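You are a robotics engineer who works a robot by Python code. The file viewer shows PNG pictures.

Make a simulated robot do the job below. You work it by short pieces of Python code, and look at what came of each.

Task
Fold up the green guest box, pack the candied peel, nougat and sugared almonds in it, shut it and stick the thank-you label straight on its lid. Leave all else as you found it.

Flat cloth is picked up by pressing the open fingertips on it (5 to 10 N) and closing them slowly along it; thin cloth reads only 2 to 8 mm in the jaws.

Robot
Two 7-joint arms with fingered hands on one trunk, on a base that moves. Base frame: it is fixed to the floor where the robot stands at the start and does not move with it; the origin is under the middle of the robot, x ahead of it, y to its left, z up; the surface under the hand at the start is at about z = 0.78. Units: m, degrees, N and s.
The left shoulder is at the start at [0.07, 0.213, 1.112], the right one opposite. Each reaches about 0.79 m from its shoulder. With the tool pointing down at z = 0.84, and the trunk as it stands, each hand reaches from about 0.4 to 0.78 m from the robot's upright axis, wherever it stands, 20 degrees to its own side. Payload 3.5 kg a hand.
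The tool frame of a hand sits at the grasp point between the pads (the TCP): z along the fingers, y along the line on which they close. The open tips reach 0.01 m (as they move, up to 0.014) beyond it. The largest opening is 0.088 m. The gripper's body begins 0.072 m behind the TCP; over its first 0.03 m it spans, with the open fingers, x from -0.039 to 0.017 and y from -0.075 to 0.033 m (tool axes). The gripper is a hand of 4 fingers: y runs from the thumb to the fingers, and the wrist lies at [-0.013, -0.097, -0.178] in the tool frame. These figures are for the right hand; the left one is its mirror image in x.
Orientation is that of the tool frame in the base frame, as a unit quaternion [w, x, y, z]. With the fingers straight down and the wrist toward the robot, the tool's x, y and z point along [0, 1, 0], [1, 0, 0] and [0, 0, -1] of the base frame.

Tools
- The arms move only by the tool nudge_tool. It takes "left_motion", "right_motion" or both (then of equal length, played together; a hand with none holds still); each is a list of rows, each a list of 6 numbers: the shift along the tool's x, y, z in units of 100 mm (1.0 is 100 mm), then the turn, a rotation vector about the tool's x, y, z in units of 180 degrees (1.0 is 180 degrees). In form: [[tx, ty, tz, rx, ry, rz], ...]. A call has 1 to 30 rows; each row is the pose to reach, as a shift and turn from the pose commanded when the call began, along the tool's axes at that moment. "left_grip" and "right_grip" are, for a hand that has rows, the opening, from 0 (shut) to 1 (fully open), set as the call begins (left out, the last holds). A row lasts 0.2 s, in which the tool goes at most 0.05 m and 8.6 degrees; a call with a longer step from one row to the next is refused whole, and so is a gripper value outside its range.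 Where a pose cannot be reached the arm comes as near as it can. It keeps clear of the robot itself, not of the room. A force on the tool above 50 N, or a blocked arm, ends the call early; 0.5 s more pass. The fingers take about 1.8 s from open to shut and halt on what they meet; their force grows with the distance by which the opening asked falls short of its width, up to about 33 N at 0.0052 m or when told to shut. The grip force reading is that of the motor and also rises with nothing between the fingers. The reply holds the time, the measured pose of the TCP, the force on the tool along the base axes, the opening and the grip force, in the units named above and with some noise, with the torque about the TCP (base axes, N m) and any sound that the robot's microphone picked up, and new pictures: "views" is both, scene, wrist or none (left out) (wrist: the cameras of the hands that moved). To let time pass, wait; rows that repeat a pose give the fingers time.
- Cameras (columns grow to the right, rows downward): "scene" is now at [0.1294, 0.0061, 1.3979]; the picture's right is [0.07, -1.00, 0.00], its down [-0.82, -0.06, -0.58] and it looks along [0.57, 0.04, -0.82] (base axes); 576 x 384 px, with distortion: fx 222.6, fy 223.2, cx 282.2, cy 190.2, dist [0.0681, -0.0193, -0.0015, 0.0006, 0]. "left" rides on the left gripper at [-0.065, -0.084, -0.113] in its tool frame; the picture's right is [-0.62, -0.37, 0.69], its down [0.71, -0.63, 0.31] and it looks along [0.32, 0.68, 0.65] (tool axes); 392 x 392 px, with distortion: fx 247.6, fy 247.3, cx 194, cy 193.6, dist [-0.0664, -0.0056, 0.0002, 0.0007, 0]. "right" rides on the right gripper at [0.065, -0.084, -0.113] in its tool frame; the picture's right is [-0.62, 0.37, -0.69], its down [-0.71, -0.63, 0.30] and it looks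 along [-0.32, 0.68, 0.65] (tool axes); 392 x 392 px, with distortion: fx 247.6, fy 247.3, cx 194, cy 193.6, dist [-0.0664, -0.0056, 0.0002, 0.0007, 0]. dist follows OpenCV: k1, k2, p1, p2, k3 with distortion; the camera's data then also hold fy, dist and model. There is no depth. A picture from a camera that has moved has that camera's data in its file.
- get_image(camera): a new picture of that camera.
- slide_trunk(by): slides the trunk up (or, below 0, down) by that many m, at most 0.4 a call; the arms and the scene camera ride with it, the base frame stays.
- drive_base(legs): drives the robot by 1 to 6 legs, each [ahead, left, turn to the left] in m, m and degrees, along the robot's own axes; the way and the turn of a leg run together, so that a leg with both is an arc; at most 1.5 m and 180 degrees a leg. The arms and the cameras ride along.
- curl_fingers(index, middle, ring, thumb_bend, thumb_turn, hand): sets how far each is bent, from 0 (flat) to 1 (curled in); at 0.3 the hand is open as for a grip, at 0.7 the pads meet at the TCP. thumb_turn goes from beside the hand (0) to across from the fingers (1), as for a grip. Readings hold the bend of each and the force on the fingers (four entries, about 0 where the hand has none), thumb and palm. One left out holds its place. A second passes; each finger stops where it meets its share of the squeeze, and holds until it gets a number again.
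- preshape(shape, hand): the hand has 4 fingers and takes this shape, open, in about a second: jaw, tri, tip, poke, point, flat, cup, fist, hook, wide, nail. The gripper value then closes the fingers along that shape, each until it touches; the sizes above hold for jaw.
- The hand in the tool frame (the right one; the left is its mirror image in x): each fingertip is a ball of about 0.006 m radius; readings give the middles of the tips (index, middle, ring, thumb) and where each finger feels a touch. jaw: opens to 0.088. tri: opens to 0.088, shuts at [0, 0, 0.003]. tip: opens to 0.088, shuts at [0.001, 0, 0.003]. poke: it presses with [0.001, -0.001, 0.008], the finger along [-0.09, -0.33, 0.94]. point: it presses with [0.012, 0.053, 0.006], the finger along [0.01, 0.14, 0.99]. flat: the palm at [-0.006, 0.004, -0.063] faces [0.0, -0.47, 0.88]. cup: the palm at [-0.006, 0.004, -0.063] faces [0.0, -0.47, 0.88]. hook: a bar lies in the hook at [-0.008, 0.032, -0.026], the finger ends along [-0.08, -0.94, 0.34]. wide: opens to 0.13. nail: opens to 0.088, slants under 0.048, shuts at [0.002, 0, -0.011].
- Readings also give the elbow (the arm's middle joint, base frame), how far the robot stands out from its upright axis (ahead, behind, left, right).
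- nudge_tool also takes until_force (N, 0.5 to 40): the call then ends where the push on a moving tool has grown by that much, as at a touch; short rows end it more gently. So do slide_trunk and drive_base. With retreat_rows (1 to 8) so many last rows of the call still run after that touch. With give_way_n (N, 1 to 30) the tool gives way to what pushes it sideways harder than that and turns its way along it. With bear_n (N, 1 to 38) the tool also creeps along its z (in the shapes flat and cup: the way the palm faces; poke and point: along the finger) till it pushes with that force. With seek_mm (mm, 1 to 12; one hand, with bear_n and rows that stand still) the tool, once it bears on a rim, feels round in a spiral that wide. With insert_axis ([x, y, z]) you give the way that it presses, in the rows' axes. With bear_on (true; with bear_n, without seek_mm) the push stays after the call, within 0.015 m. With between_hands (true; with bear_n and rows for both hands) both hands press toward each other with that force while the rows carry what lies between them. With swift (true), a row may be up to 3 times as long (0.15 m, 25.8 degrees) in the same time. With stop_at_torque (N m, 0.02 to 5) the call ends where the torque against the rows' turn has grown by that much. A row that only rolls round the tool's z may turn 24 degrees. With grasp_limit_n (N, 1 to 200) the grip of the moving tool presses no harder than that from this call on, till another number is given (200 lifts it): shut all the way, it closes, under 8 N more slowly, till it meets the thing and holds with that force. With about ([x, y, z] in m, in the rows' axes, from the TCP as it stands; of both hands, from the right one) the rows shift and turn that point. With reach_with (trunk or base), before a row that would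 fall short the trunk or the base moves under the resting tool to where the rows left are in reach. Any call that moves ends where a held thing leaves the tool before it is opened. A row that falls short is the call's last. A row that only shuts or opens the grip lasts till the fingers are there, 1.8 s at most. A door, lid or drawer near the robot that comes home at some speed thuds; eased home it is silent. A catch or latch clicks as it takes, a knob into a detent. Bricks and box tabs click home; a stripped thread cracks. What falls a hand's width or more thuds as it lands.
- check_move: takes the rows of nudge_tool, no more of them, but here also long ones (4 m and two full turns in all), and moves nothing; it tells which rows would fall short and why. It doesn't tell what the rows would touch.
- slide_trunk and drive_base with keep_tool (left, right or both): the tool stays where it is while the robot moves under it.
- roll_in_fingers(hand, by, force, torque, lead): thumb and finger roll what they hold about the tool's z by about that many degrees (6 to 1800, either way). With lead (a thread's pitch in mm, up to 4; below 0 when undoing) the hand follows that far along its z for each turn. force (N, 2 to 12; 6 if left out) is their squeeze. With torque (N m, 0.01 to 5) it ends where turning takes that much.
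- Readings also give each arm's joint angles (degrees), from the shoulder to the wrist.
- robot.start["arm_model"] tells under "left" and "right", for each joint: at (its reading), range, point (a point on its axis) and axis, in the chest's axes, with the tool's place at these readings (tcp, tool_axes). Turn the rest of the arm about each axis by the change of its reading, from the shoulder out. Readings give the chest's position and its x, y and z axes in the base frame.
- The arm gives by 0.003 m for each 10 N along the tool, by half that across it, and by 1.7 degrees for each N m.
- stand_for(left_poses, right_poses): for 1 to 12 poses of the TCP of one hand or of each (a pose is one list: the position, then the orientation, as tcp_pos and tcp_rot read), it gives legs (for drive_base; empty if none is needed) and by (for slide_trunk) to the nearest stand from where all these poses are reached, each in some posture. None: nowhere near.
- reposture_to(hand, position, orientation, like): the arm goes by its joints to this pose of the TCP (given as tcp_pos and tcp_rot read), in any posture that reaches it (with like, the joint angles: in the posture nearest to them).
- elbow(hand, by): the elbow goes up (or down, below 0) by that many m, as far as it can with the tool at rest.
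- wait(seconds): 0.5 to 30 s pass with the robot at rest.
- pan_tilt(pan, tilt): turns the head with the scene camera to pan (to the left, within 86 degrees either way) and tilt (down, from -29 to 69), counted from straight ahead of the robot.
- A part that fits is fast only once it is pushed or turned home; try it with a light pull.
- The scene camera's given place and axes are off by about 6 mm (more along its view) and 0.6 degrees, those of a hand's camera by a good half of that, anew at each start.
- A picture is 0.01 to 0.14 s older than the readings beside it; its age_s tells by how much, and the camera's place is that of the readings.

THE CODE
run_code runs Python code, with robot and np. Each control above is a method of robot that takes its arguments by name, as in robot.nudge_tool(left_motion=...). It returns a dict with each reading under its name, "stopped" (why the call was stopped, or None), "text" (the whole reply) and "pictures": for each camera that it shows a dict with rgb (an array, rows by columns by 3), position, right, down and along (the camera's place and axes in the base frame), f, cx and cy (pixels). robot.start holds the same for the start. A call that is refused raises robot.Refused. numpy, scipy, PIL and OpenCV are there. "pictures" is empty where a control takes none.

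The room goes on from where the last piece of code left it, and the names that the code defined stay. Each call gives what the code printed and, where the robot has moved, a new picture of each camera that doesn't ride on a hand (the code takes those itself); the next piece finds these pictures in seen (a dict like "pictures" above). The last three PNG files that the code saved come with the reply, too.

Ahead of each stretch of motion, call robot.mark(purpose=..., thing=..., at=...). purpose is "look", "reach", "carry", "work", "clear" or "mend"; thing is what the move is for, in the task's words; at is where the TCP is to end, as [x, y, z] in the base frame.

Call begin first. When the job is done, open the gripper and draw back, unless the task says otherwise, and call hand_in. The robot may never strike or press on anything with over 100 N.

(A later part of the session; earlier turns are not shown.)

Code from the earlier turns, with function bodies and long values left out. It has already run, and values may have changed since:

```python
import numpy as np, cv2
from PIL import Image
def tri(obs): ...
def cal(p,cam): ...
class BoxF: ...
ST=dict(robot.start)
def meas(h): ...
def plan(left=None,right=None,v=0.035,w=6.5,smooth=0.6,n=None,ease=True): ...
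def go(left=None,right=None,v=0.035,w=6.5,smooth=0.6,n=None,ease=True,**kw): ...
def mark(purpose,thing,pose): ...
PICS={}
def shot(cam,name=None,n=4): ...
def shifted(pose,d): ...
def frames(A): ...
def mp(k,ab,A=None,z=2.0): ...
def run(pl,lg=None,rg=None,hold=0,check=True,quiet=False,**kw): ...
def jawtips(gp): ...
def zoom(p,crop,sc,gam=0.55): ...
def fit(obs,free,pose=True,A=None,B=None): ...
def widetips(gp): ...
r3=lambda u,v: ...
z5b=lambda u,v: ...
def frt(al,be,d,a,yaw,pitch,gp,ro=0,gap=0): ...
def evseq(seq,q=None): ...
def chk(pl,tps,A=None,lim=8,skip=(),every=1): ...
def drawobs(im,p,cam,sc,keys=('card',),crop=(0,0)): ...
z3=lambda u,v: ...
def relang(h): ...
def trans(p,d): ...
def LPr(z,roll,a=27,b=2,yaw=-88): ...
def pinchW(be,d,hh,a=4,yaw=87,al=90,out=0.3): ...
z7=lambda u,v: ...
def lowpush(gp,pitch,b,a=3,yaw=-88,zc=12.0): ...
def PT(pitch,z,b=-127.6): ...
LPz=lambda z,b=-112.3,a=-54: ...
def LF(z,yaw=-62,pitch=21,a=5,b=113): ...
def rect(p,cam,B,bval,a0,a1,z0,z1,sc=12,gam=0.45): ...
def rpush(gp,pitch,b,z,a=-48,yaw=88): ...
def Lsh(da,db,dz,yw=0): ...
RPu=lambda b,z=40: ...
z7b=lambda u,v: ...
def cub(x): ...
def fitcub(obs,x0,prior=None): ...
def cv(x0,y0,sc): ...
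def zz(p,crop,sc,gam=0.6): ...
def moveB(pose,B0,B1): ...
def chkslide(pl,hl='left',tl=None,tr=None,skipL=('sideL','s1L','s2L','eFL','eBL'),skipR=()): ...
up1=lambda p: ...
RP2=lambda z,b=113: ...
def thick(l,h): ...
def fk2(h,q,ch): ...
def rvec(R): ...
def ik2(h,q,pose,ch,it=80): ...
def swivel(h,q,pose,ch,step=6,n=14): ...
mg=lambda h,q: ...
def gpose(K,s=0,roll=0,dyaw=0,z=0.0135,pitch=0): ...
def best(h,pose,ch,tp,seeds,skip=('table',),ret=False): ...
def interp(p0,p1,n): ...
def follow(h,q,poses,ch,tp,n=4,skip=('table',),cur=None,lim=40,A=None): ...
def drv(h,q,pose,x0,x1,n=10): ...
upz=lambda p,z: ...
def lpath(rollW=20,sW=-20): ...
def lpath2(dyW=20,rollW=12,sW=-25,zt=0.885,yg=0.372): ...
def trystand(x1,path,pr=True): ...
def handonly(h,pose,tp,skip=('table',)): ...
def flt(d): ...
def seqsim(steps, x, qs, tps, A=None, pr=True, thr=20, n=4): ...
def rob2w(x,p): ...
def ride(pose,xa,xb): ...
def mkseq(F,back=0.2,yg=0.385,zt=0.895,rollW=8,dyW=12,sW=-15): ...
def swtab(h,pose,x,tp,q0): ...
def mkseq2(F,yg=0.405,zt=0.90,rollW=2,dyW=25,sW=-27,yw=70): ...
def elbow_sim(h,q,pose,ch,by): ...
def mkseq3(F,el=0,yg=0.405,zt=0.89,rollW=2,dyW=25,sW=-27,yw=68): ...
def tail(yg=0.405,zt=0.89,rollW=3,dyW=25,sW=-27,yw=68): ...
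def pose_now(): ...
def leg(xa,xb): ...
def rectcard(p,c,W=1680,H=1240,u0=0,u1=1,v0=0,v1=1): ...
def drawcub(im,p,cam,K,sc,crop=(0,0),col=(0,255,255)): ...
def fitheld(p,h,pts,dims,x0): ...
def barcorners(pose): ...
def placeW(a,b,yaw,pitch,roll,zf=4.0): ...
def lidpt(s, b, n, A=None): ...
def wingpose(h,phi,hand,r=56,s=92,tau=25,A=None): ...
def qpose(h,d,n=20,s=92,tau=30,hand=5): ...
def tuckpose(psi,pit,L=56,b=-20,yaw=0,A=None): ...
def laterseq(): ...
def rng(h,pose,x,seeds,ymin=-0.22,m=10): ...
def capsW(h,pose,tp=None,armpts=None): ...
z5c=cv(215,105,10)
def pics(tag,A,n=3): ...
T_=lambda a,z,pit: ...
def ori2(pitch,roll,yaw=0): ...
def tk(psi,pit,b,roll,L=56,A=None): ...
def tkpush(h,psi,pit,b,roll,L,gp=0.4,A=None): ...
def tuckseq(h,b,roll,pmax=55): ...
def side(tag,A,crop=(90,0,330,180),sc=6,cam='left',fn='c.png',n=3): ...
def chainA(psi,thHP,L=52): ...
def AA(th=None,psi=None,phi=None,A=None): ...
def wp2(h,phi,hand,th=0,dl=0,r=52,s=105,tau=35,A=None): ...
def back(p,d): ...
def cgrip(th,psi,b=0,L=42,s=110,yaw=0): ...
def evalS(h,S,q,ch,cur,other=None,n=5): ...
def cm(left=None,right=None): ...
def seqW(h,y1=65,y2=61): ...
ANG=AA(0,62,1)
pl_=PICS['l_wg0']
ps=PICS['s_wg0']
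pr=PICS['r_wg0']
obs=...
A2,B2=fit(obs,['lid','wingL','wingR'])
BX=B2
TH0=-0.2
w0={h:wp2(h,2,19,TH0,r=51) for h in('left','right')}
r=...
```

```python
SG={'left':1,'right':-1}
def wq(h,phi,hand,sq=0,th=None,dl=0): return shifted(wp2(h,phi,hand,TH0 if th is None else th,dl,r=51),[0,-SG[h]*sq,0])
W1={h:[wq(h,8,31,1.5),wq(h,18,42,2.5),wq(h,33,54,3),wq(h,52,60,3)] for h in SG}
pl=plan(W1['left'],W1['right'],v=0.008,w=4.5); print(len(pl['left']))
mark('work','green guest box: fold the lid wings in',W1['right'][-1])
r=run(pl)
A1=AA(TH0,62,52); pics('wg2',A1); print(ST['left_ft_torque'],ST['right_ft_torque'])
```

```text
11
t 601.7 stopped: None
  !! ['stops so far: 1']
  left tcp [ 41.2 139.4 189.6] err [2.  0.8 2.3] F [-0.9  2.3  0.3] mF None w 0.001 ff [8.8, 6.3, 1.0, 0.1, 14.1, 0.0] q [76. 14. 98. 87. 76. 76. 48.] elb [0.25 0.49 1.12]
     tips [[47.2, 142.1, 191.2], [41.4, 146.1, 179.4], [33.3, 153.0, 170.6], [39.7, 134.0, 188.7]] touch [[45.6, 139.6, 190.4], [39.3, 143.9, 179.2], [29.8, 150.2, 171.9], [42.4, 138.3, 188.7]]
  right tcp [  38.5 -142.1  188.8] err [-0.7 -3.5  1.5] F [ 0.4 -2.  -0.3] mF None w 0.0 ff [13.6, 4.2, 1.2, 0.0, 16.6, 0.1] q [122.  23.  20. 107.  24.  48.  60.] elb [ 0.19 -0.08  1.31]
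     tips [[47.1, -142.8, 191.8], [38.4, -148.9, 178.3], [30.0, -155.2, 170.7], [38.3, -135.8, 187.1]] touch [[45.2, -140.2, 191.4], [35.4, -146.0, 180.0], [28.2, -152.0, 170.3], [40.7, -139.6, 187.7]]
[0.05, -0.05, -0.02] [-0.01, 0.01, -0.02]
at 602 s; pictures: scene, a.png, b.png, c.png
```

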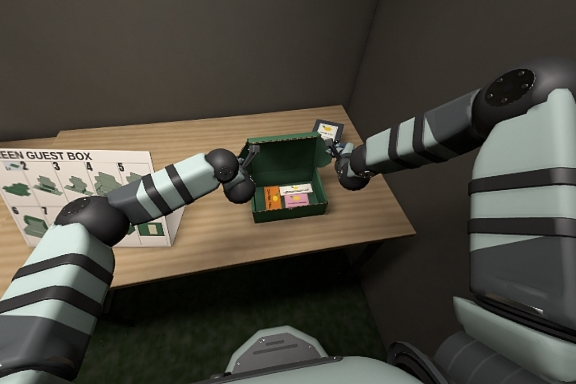

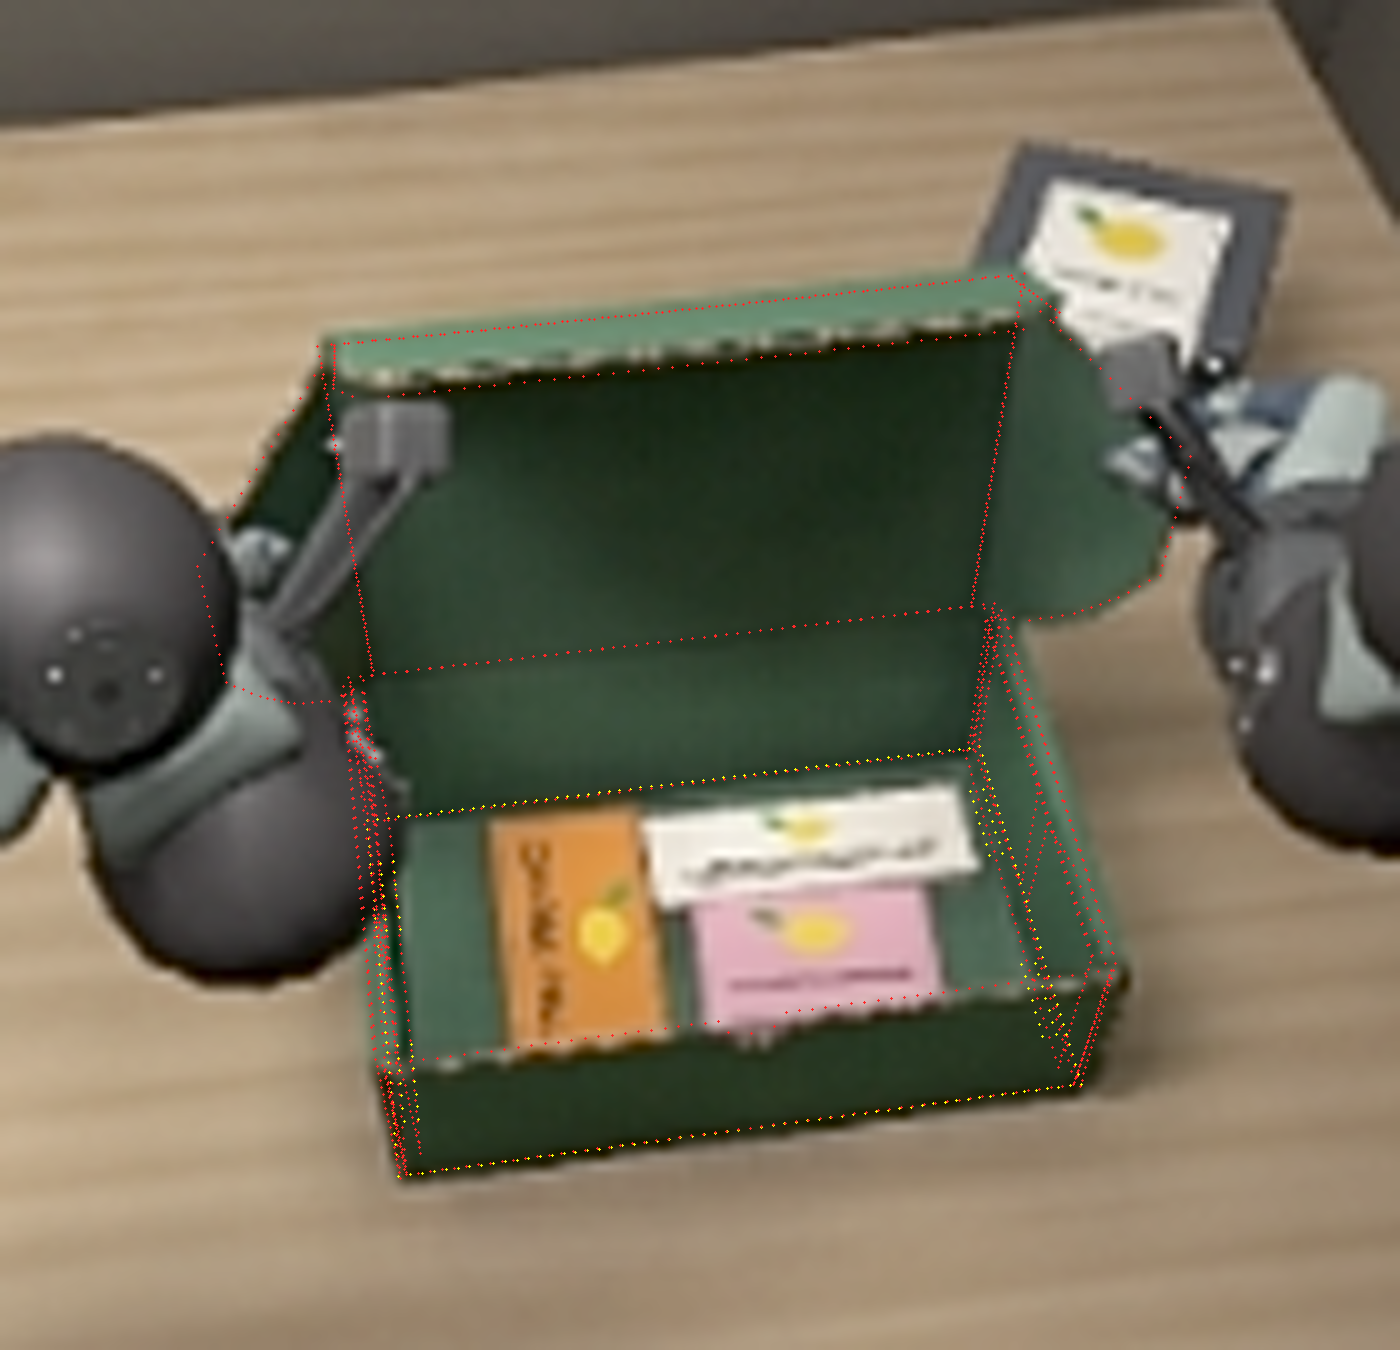

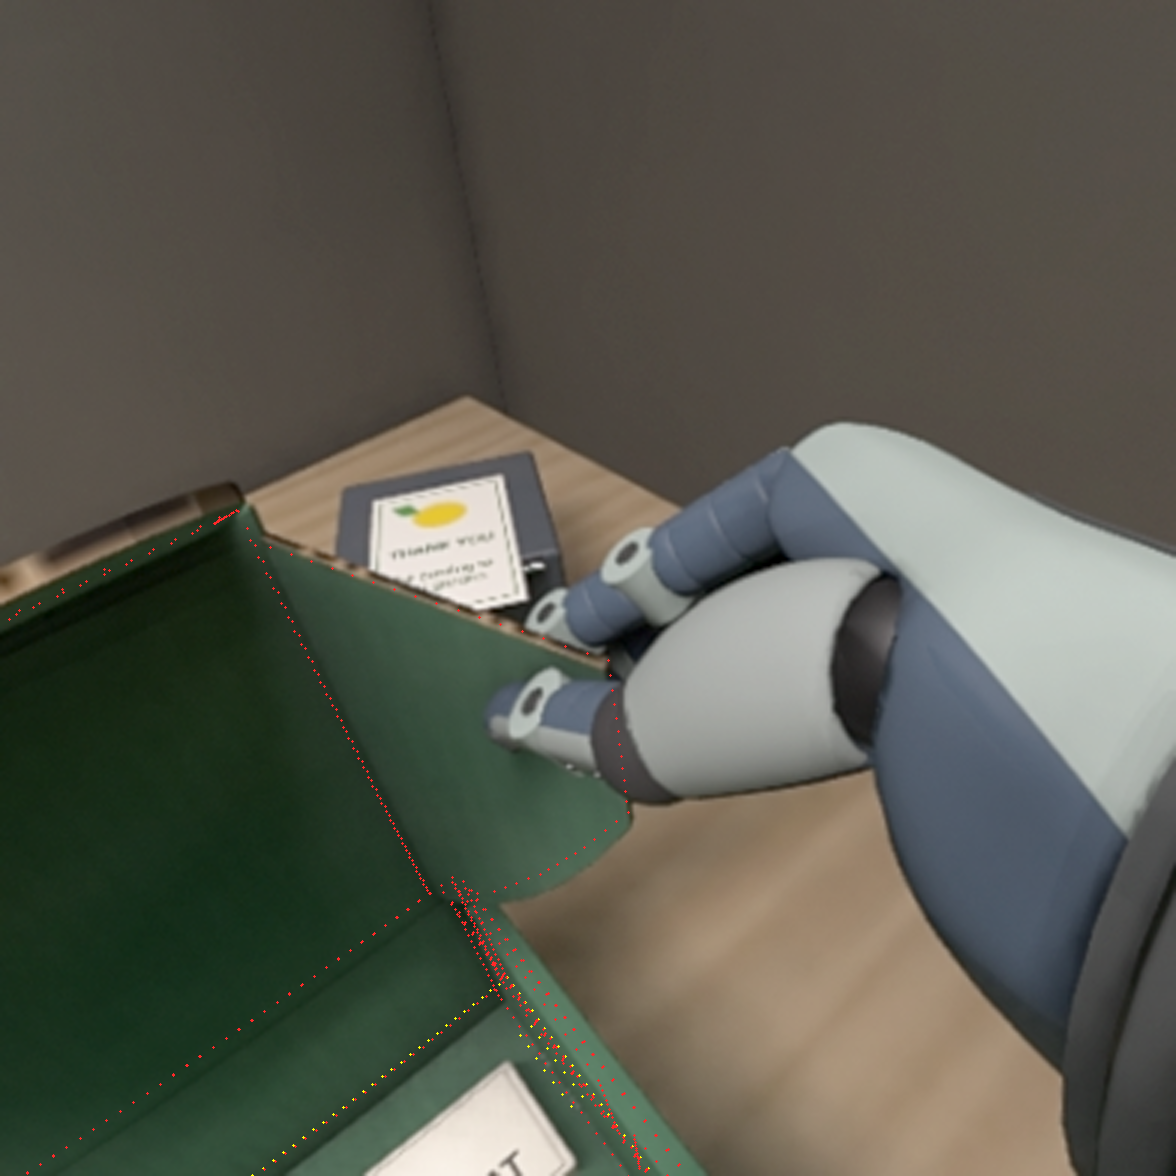

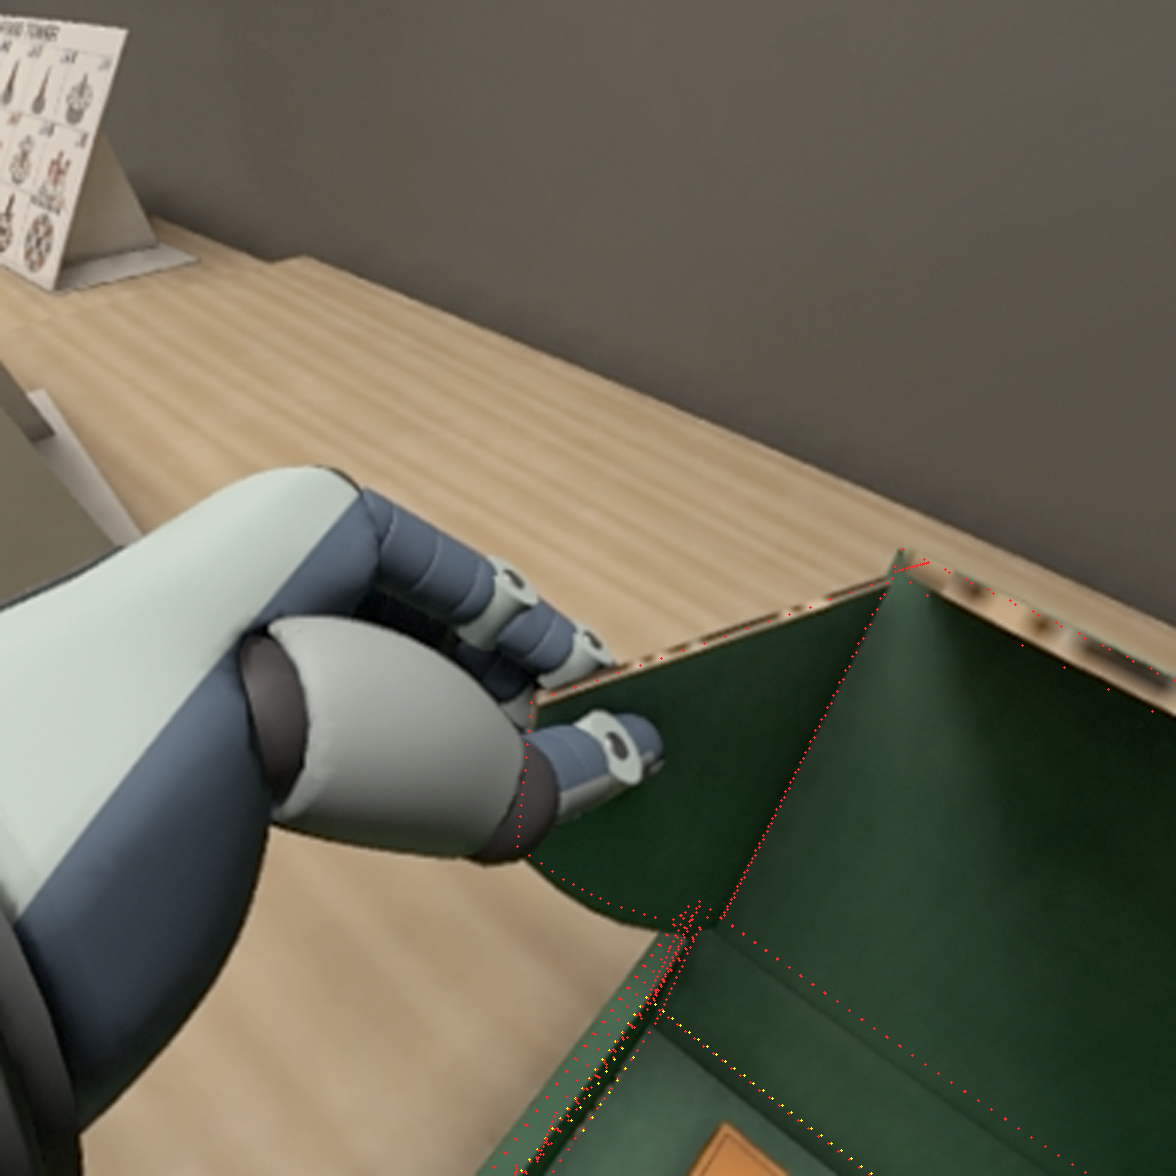

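```python
pl_=PICS['l_wg2']; ps=PICS['s_wg2']; pr=PICS['r_wg2']
obs=[(pl_,'left','wingL',(274,179,3),r3(537,700)),(pl_,'left','wingL',(298,112,3),r3(888,578)),(pl_,'left','lid',(305,109,0),r3(901,550)),(pl_,'left','wingL',(222,179,3),r3(540,860)),
(pr,'right','wingR',(274,-179,3),r3(606,668)),(pr,'right','wingR',(298,-112,3),r3(265,540)),(pr,'right','wingR',(222,-179,3),r3(633,820)),
(ps,'scene','base',(-77,120,0),z5c(399,1181)),(ps,'scene','base',(-77,-120,0),z5c(1092,1093)),(ps,'scene','lid',(305,109),z5c(326,335)),(ps,'scene','front',(-155,117.5),z5c(385,1072)),(ps,'scene','front',(-155,-117.5),z5c(1122,980))]
A2,B2=fit(obs,['lid','wingL','wingR'])
for h,k in(('left','wingL'),('right','wingR')):
    T=frames(A2)[k]; x=np.r_[B2.b(meas(h)[0]+meas(h)[1]@[0,0,.003])*1000,1]; print('pin',(np.linalg.inv(T)@x).round(1))
```

```text
fit {'lid': 2.3, 'wingL': 53.6, 'wingR': 53.1} dpose [-0.5 -0.2 -0.4] res [2.7 1.  3.9 5.3 0.7 0.8 1.2 0.3 1.2 0.7 0.8 1.1]
pin [263.  158.5   1.1   1. ]
pin [ 262.2 -160.2    0.6    1. ]
at 602 s; pictures: none, as the robot has not moved
```

```python
BX=BoxF(0.4675,0.1295,-1.5,0.78)
W2={h:[wq(h,70,63,3),wq(h,85,64.5,3.5),wq(h,98,65,4)] for h in SG}
pl=plan(W2['left'],W2['right'],v=0.007,w=4.5); print(len(pl['left']))
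mark('work','green guest box: fold the lid wings in',W2['right'][-1])
r=run(pl,grasp_limit_n=12)
A1=AA(TH0,62,97); pics('wg3',A1); print(ST['left_ft_torque'],ST['right_ft_torque'])
```

```text
8
t 603.7 stopped: None
  !! ['stops so far: 1']
  left tcp [ 30.7 102.  189. ] err [2.  3.1 1.7] F [-0.9  6.2  1.5] mF None w 0.0025 ff [12.1, 4.4, 0.0, 0.0, 10.8, 0.0] q [ 62.   4. 117.  81.  73.  96.  32.] elb [0.23 0.45 1.06]
     tips [[40.7, 107.9, 191.0], [30.6, 108.4, 180.2], [21.5, 111.9, 170.1], [31.5, 95.8, 190.3]] touch [[41.0, 105.4, 191.3], [36.3, 103.9, 179.1], None, [25.0, 99.9, 193.2]]
  right tcp [  29.2 -104.7  187.4] err [ 0.4 -5.7  0.1] F [ 0.7 -5.8  2. ] mF None w 0.0 ff [14.4, 5.0, 0.0, 0.0, 13.8, 0.0] q [116.  17.  33. 106.  51.  50.  82.] elb [ 0.21 -0.05  1.3 ]
     tips [[37.5, -110.2, 187.1], [28.6, -112.5, 178.1], [18.2, -115.8, 168.9], [29.9, -98.9, 185.8]] touch [[38.4, -106.9, 187.3], [34.6, -106.0, 177.3], None, [24.7, -103.1, 189.2]]
[0.1, 0.0, 0.25] [-0.11, -0.07, -0.26]
at 604 s; pictures: scene, a.png, b.png, c.png
```

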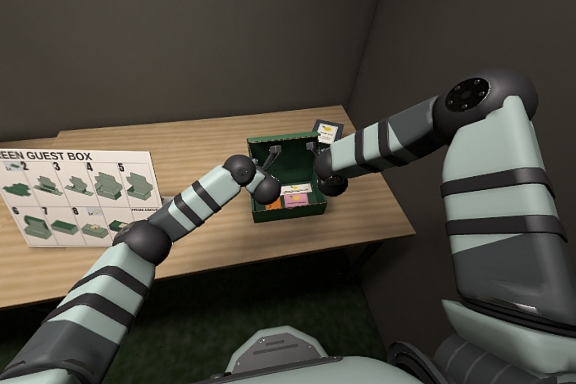

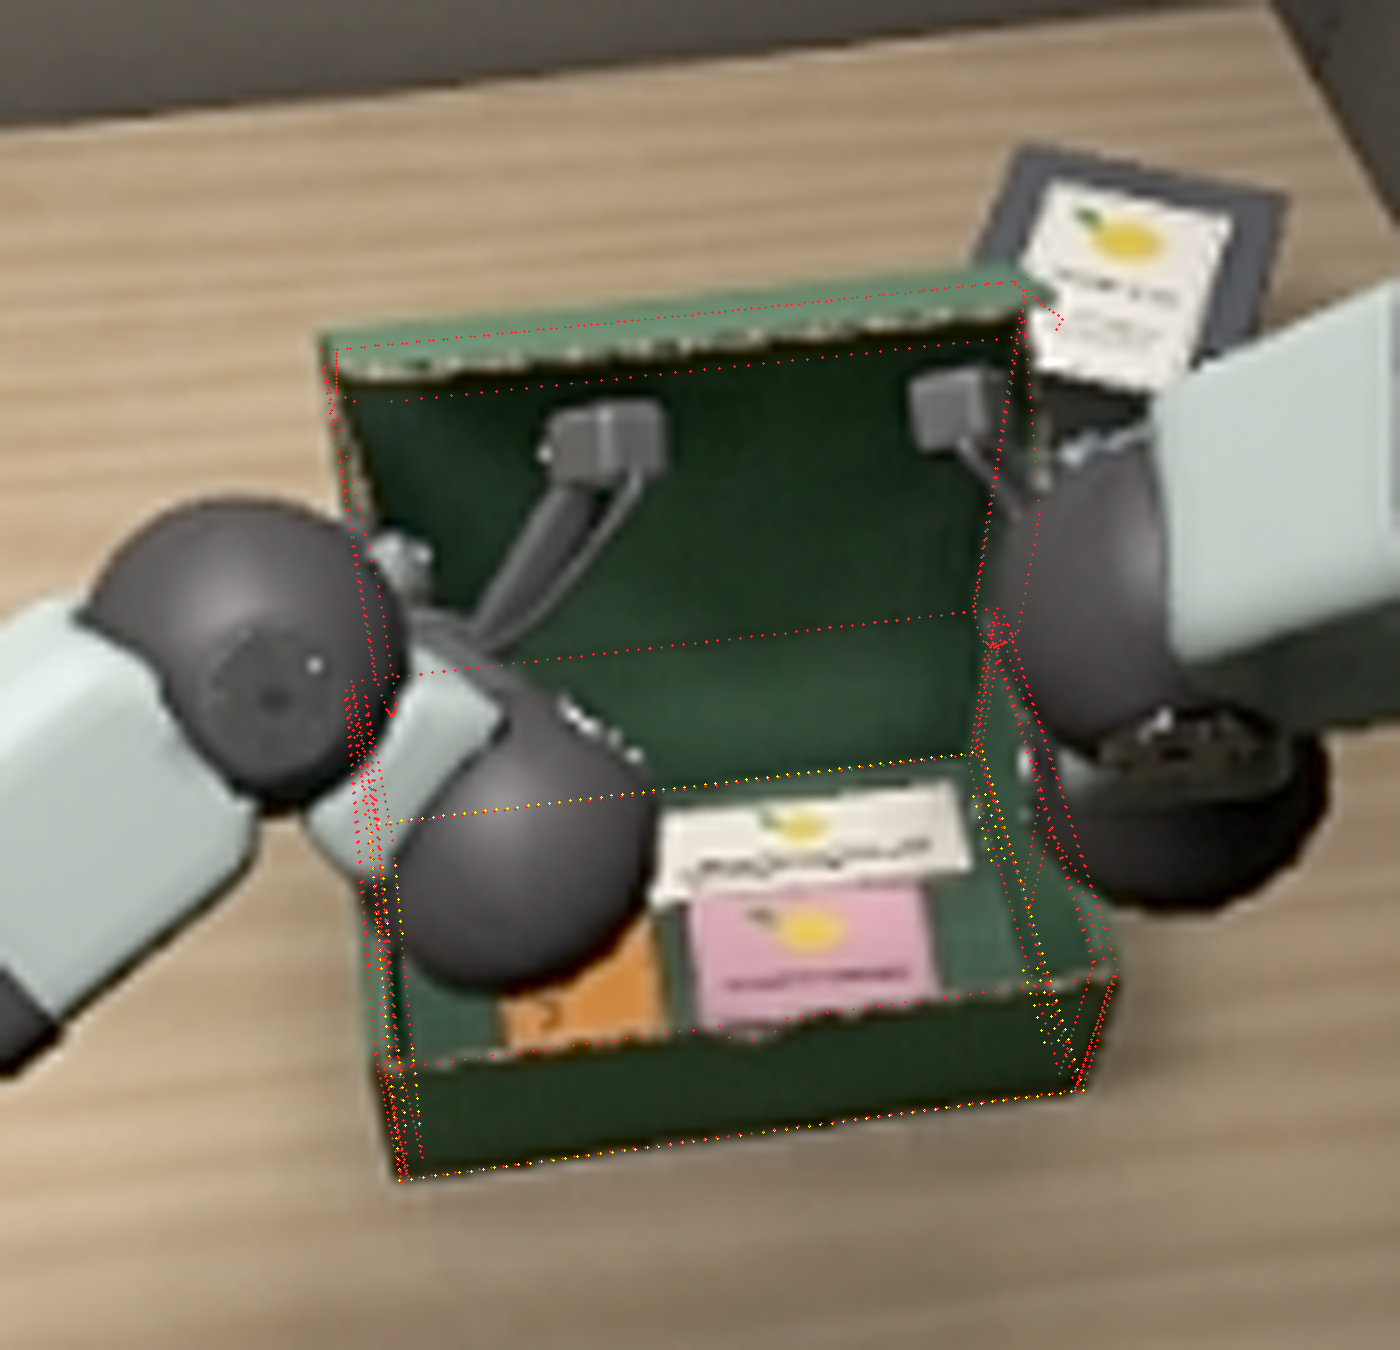

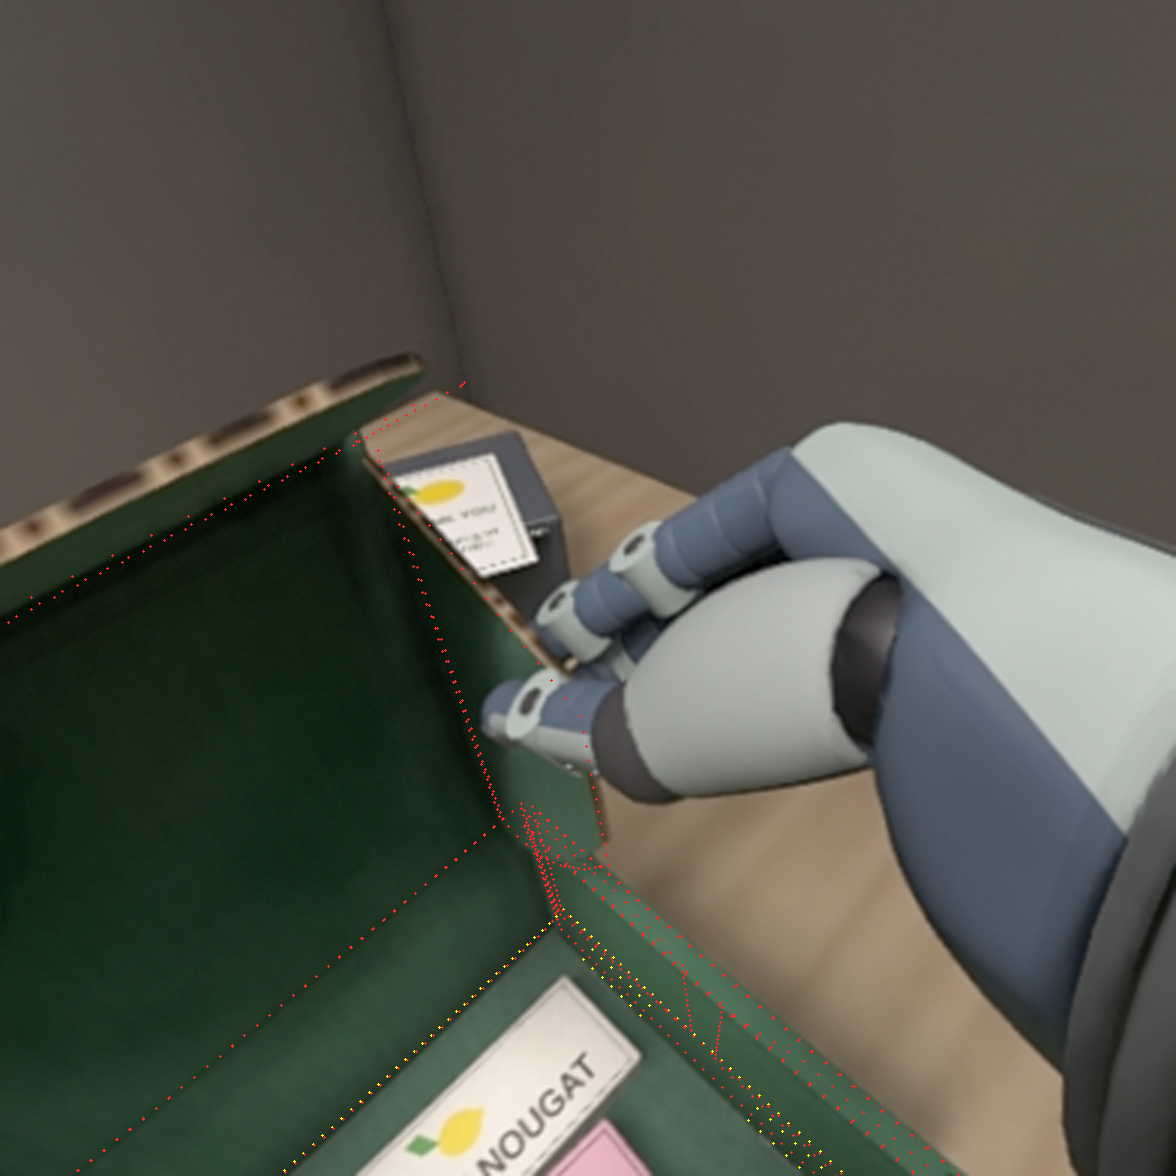

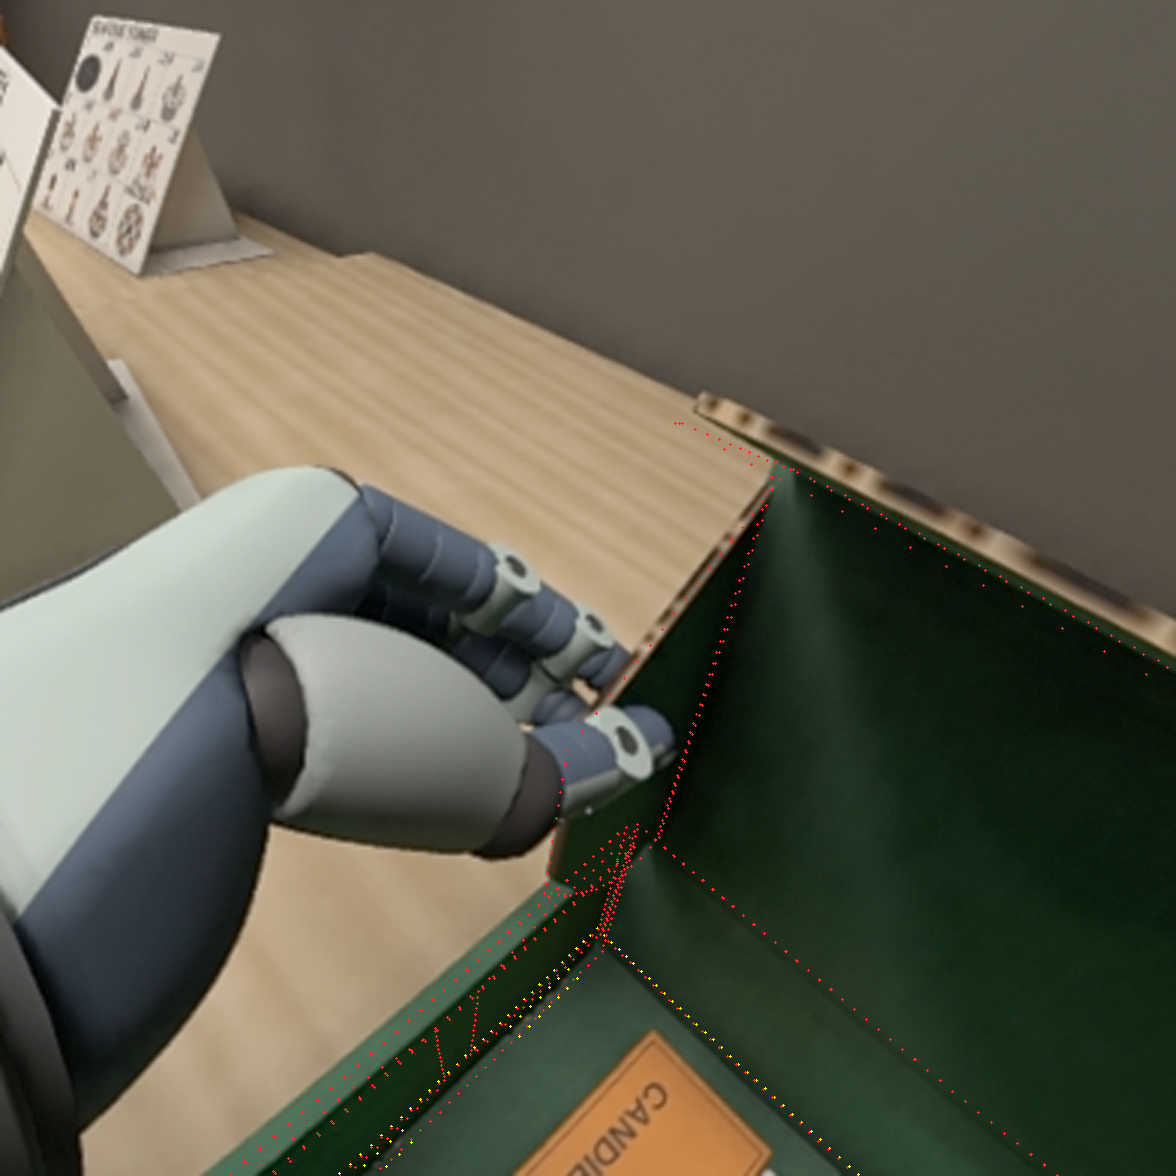

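```python
D1={h:[wq(h,98,65,4,8,3),wq(h,98,64.5,4,17,6),wq(h,98,64,4,26,9)] for h in SG}
pl=plan(D1['left'],D1['right'],v=0.008,w=4.5); print(len(pl['left']))
chk(pl,{'left':jawtips(0),'right':widetips(0)},AA(26,62,97),lim=15,skip=('wingL','wingR'),every=7)
mark('work','green guest box: lower the lid',D1['right'][-1])
r=run(pl)
A1=AA(24,62,97); pics('wg4',A1); print(ST['left_ft_torque'],ST['right_ft_torque'])
```

```text
8
0  l e0.000 mg11 r e0.000 mg32 y-0.046 | l: tuck/thenar:-14 tuck/th1:-10 lid/idx3:-5 lid/idx2:-3 || r: tuck/thenar:-14 tuck/th1:-10 lid/idx3:-5 lid/idx2:-3
7  l e0.000 mg12 r e0.000 mg11 y-0.046 | l:  || r: 
t 605.8 stopped: None
  !! ['stops so far: 1']
  left tcp [-13.2 101.6 158.8] err [-0.4  2.6  4.8] F [-0.4  4.8  5.3] mF None w 0.0015 ff [12.1, 1.8, 0.0, 0.0, 9.5, 0.0] q [ 60.   9. 102.  90.  67. 103.  44.] elb [0.22 0.47 1.05]
     tips [[-2.4, 108.0, 162.8], [-14.2, 106.7, 148.4], [-20.6, 107.7, 138.3], [-14.0, 96.0, 156.4]] touch [[0.1, 104.0, 164.9], [-7.2, 102.6, 150.3], None, [-18.3, 98.8, 158.7]]
  right tcp [ -12.6 -104.4  155.9] err [ 0.2 -5.4  1.9] F [-0.8 -6.8  0.2] mF None w 0.0 ff [16.9, 1.9, 0.0, 0.1, 12.8, 0.1] q [102.  18.  39. 109.  73.  71. 104.] elb [ 0.23 -0.05  1.23]
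     tips [[-1.8, -107.8, 162.9], [-12.1, -109.2, 147.3], [-20.4, -115.6, 135.9], [-11.7, -98.6, 154.4]] touch [[-1.2, -106.9, 162.0], [-7.7, -106.0, 146.8], None, [-22.9, -101.4, 159.2]]
[-0.04, -0.04, 0.18] [0.04, -0.06, -0.29]
at 606 s; pictures: scene, a.png, b.png, c.png
```

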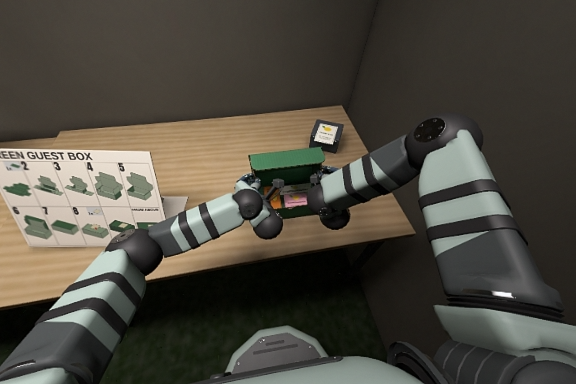

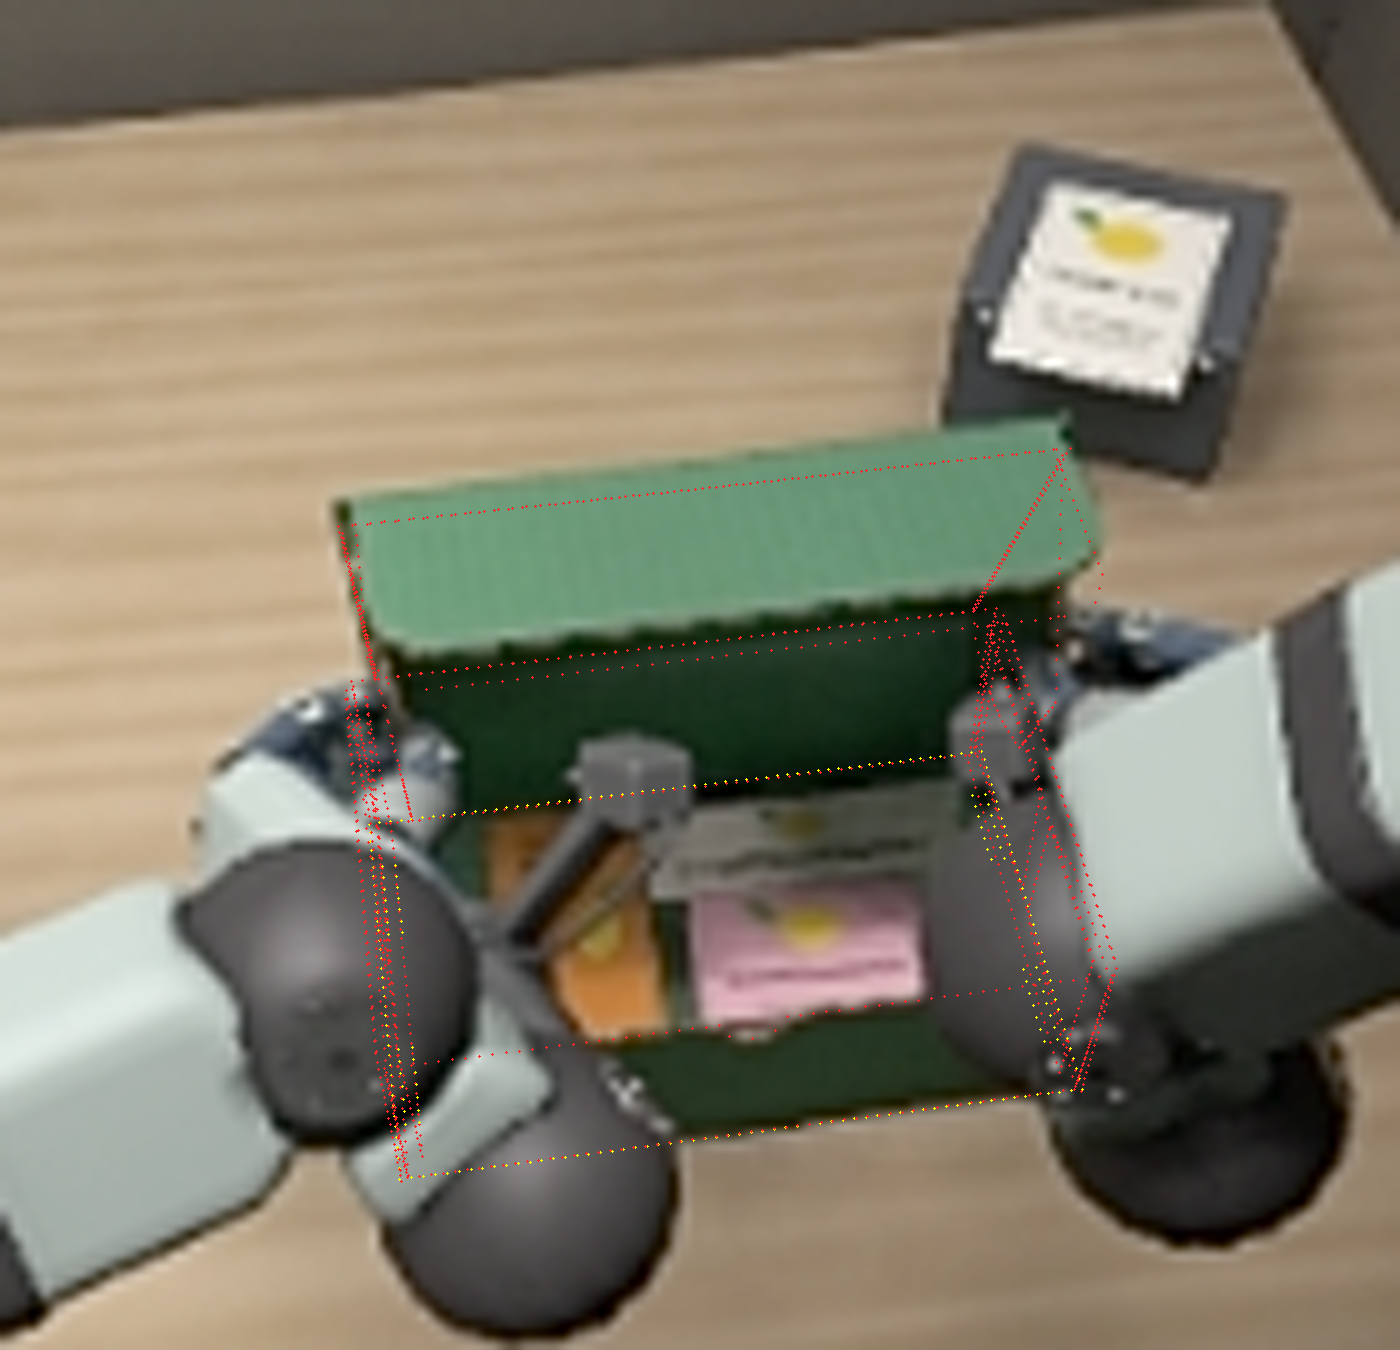

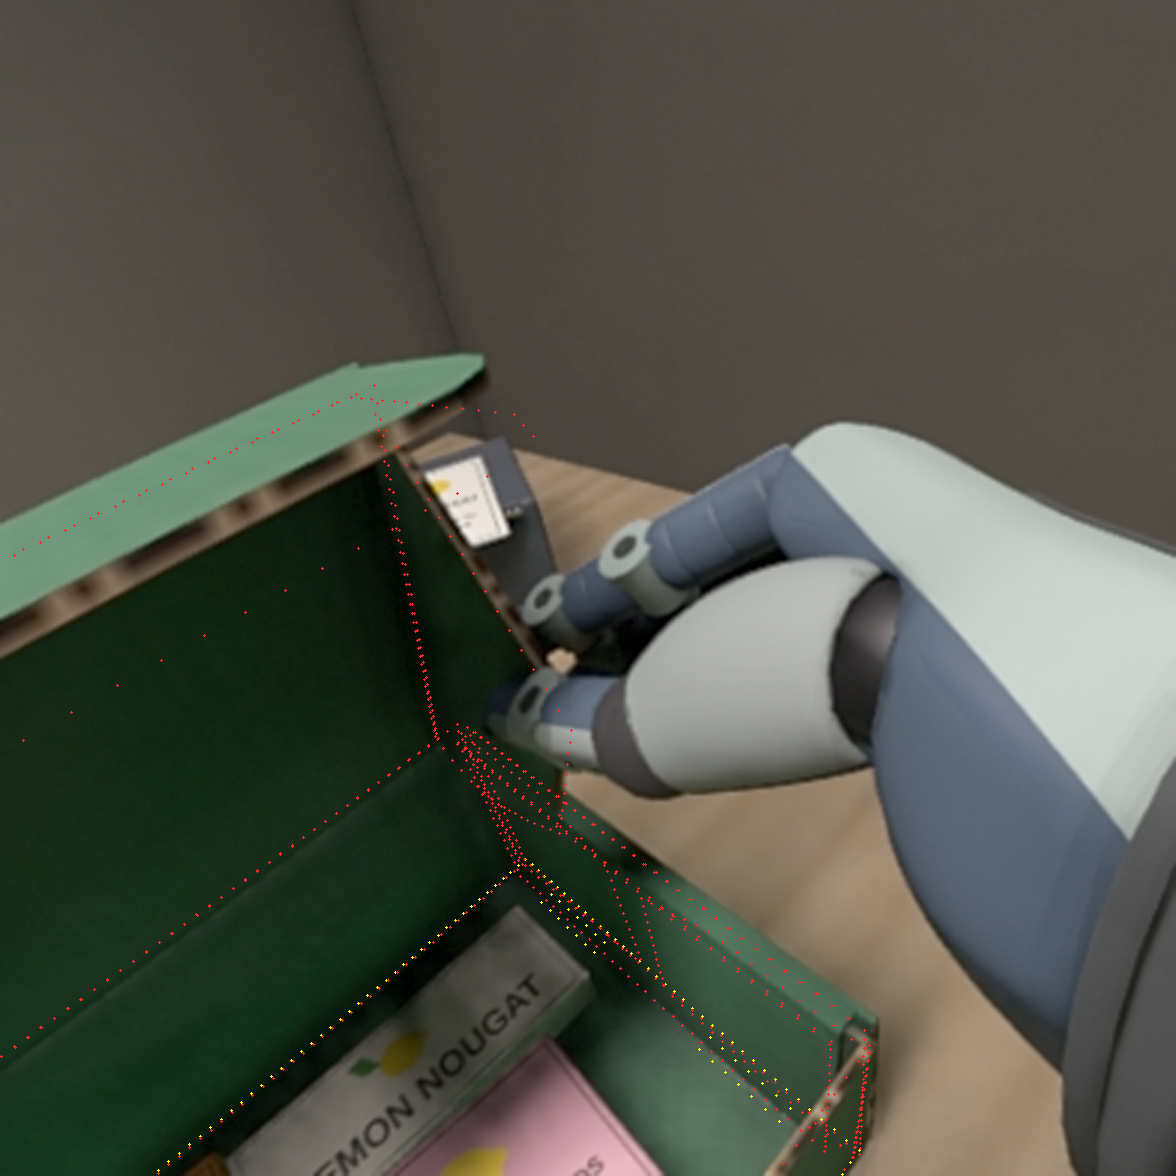

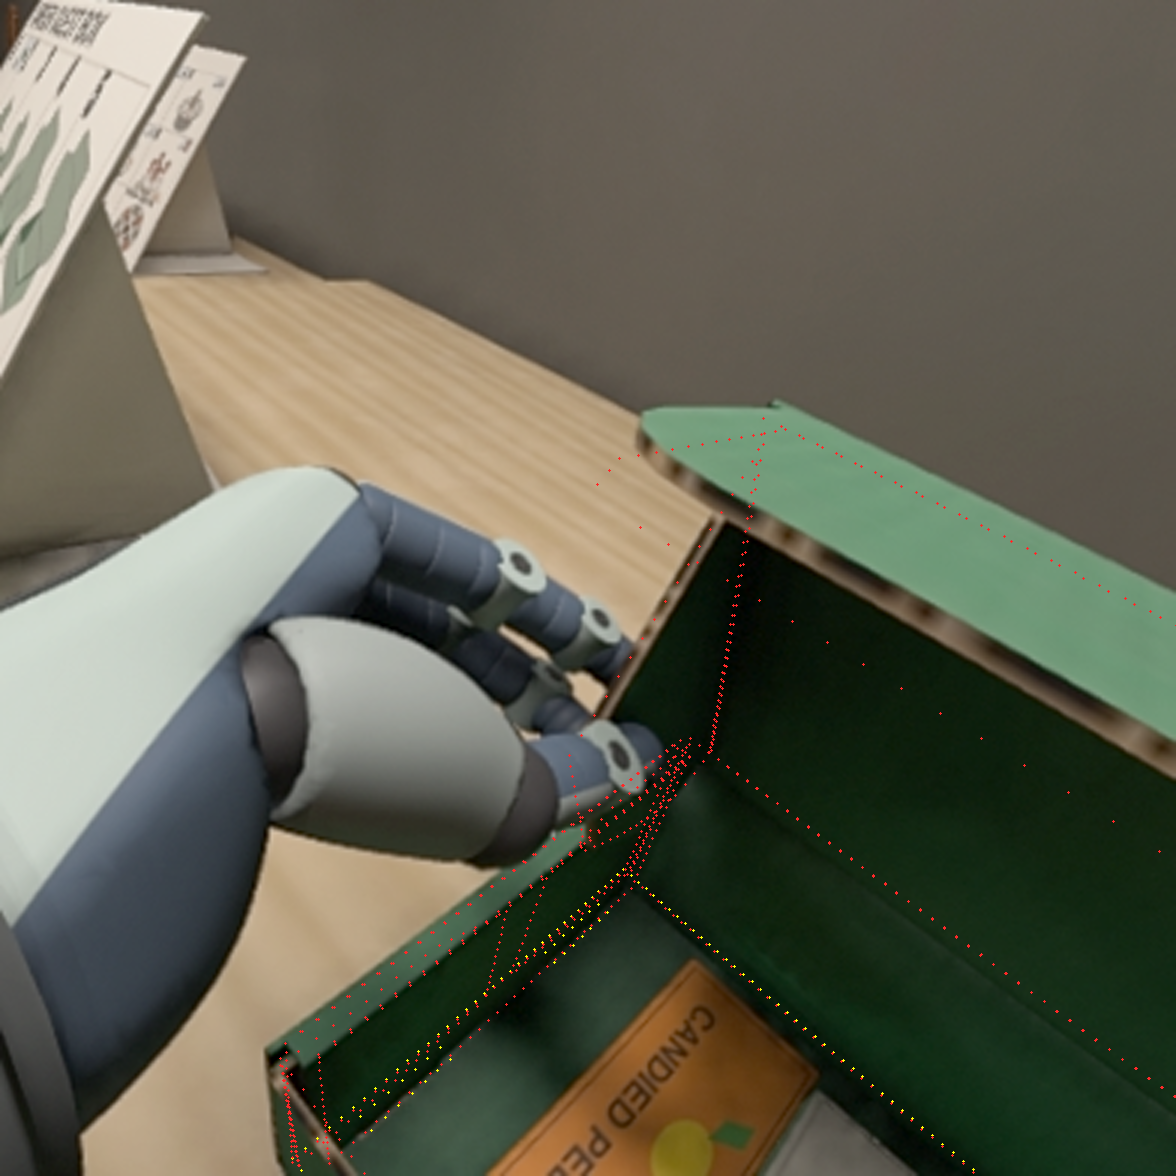

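```python
pl_=shot('left','l_wg4b',8); pr=shot('right','r_wg4b',8)
Image.fromarray(zoom(pl_,(150,210,270,330),9,0.35)).save('a.png')
Image.fromarray(zoom(pr,(120,210,240,330),9,0.35)).save('b.png')
obs=[(pl_,'left','lid',(305,109,0),r3(776,401)),(pr,'right','lid',(305,-109,0),r3(358,363)),(pl_,'left','front',(-155,117.5),r3(285,1072)),(pr,'right','front',(-155,-117.5),r3(868,1042)),
(PICS['s_wg4'],'scene','lid',(305,109,0),z5c(335,500)),(PICS['s_wg4'],'scene','lid',(305,-109,0),z5c(1070,414)),(pl_,'left','tuck',(371,99,0),r3(641,425)),(pr,'right','tuck',(371,-99,0),r3(484,362))]
A2,B2=fit(obs,['lid','tuck'])
```

```text
fit {'lid': 24.9, 'tuck': 60.5} dpose [-0.2 -0.5  0.6] res [2.  2.  2.4 1.7 0.5 0.8 1.2 1.9]
at 606 s; pictures: a.png, b.png
```

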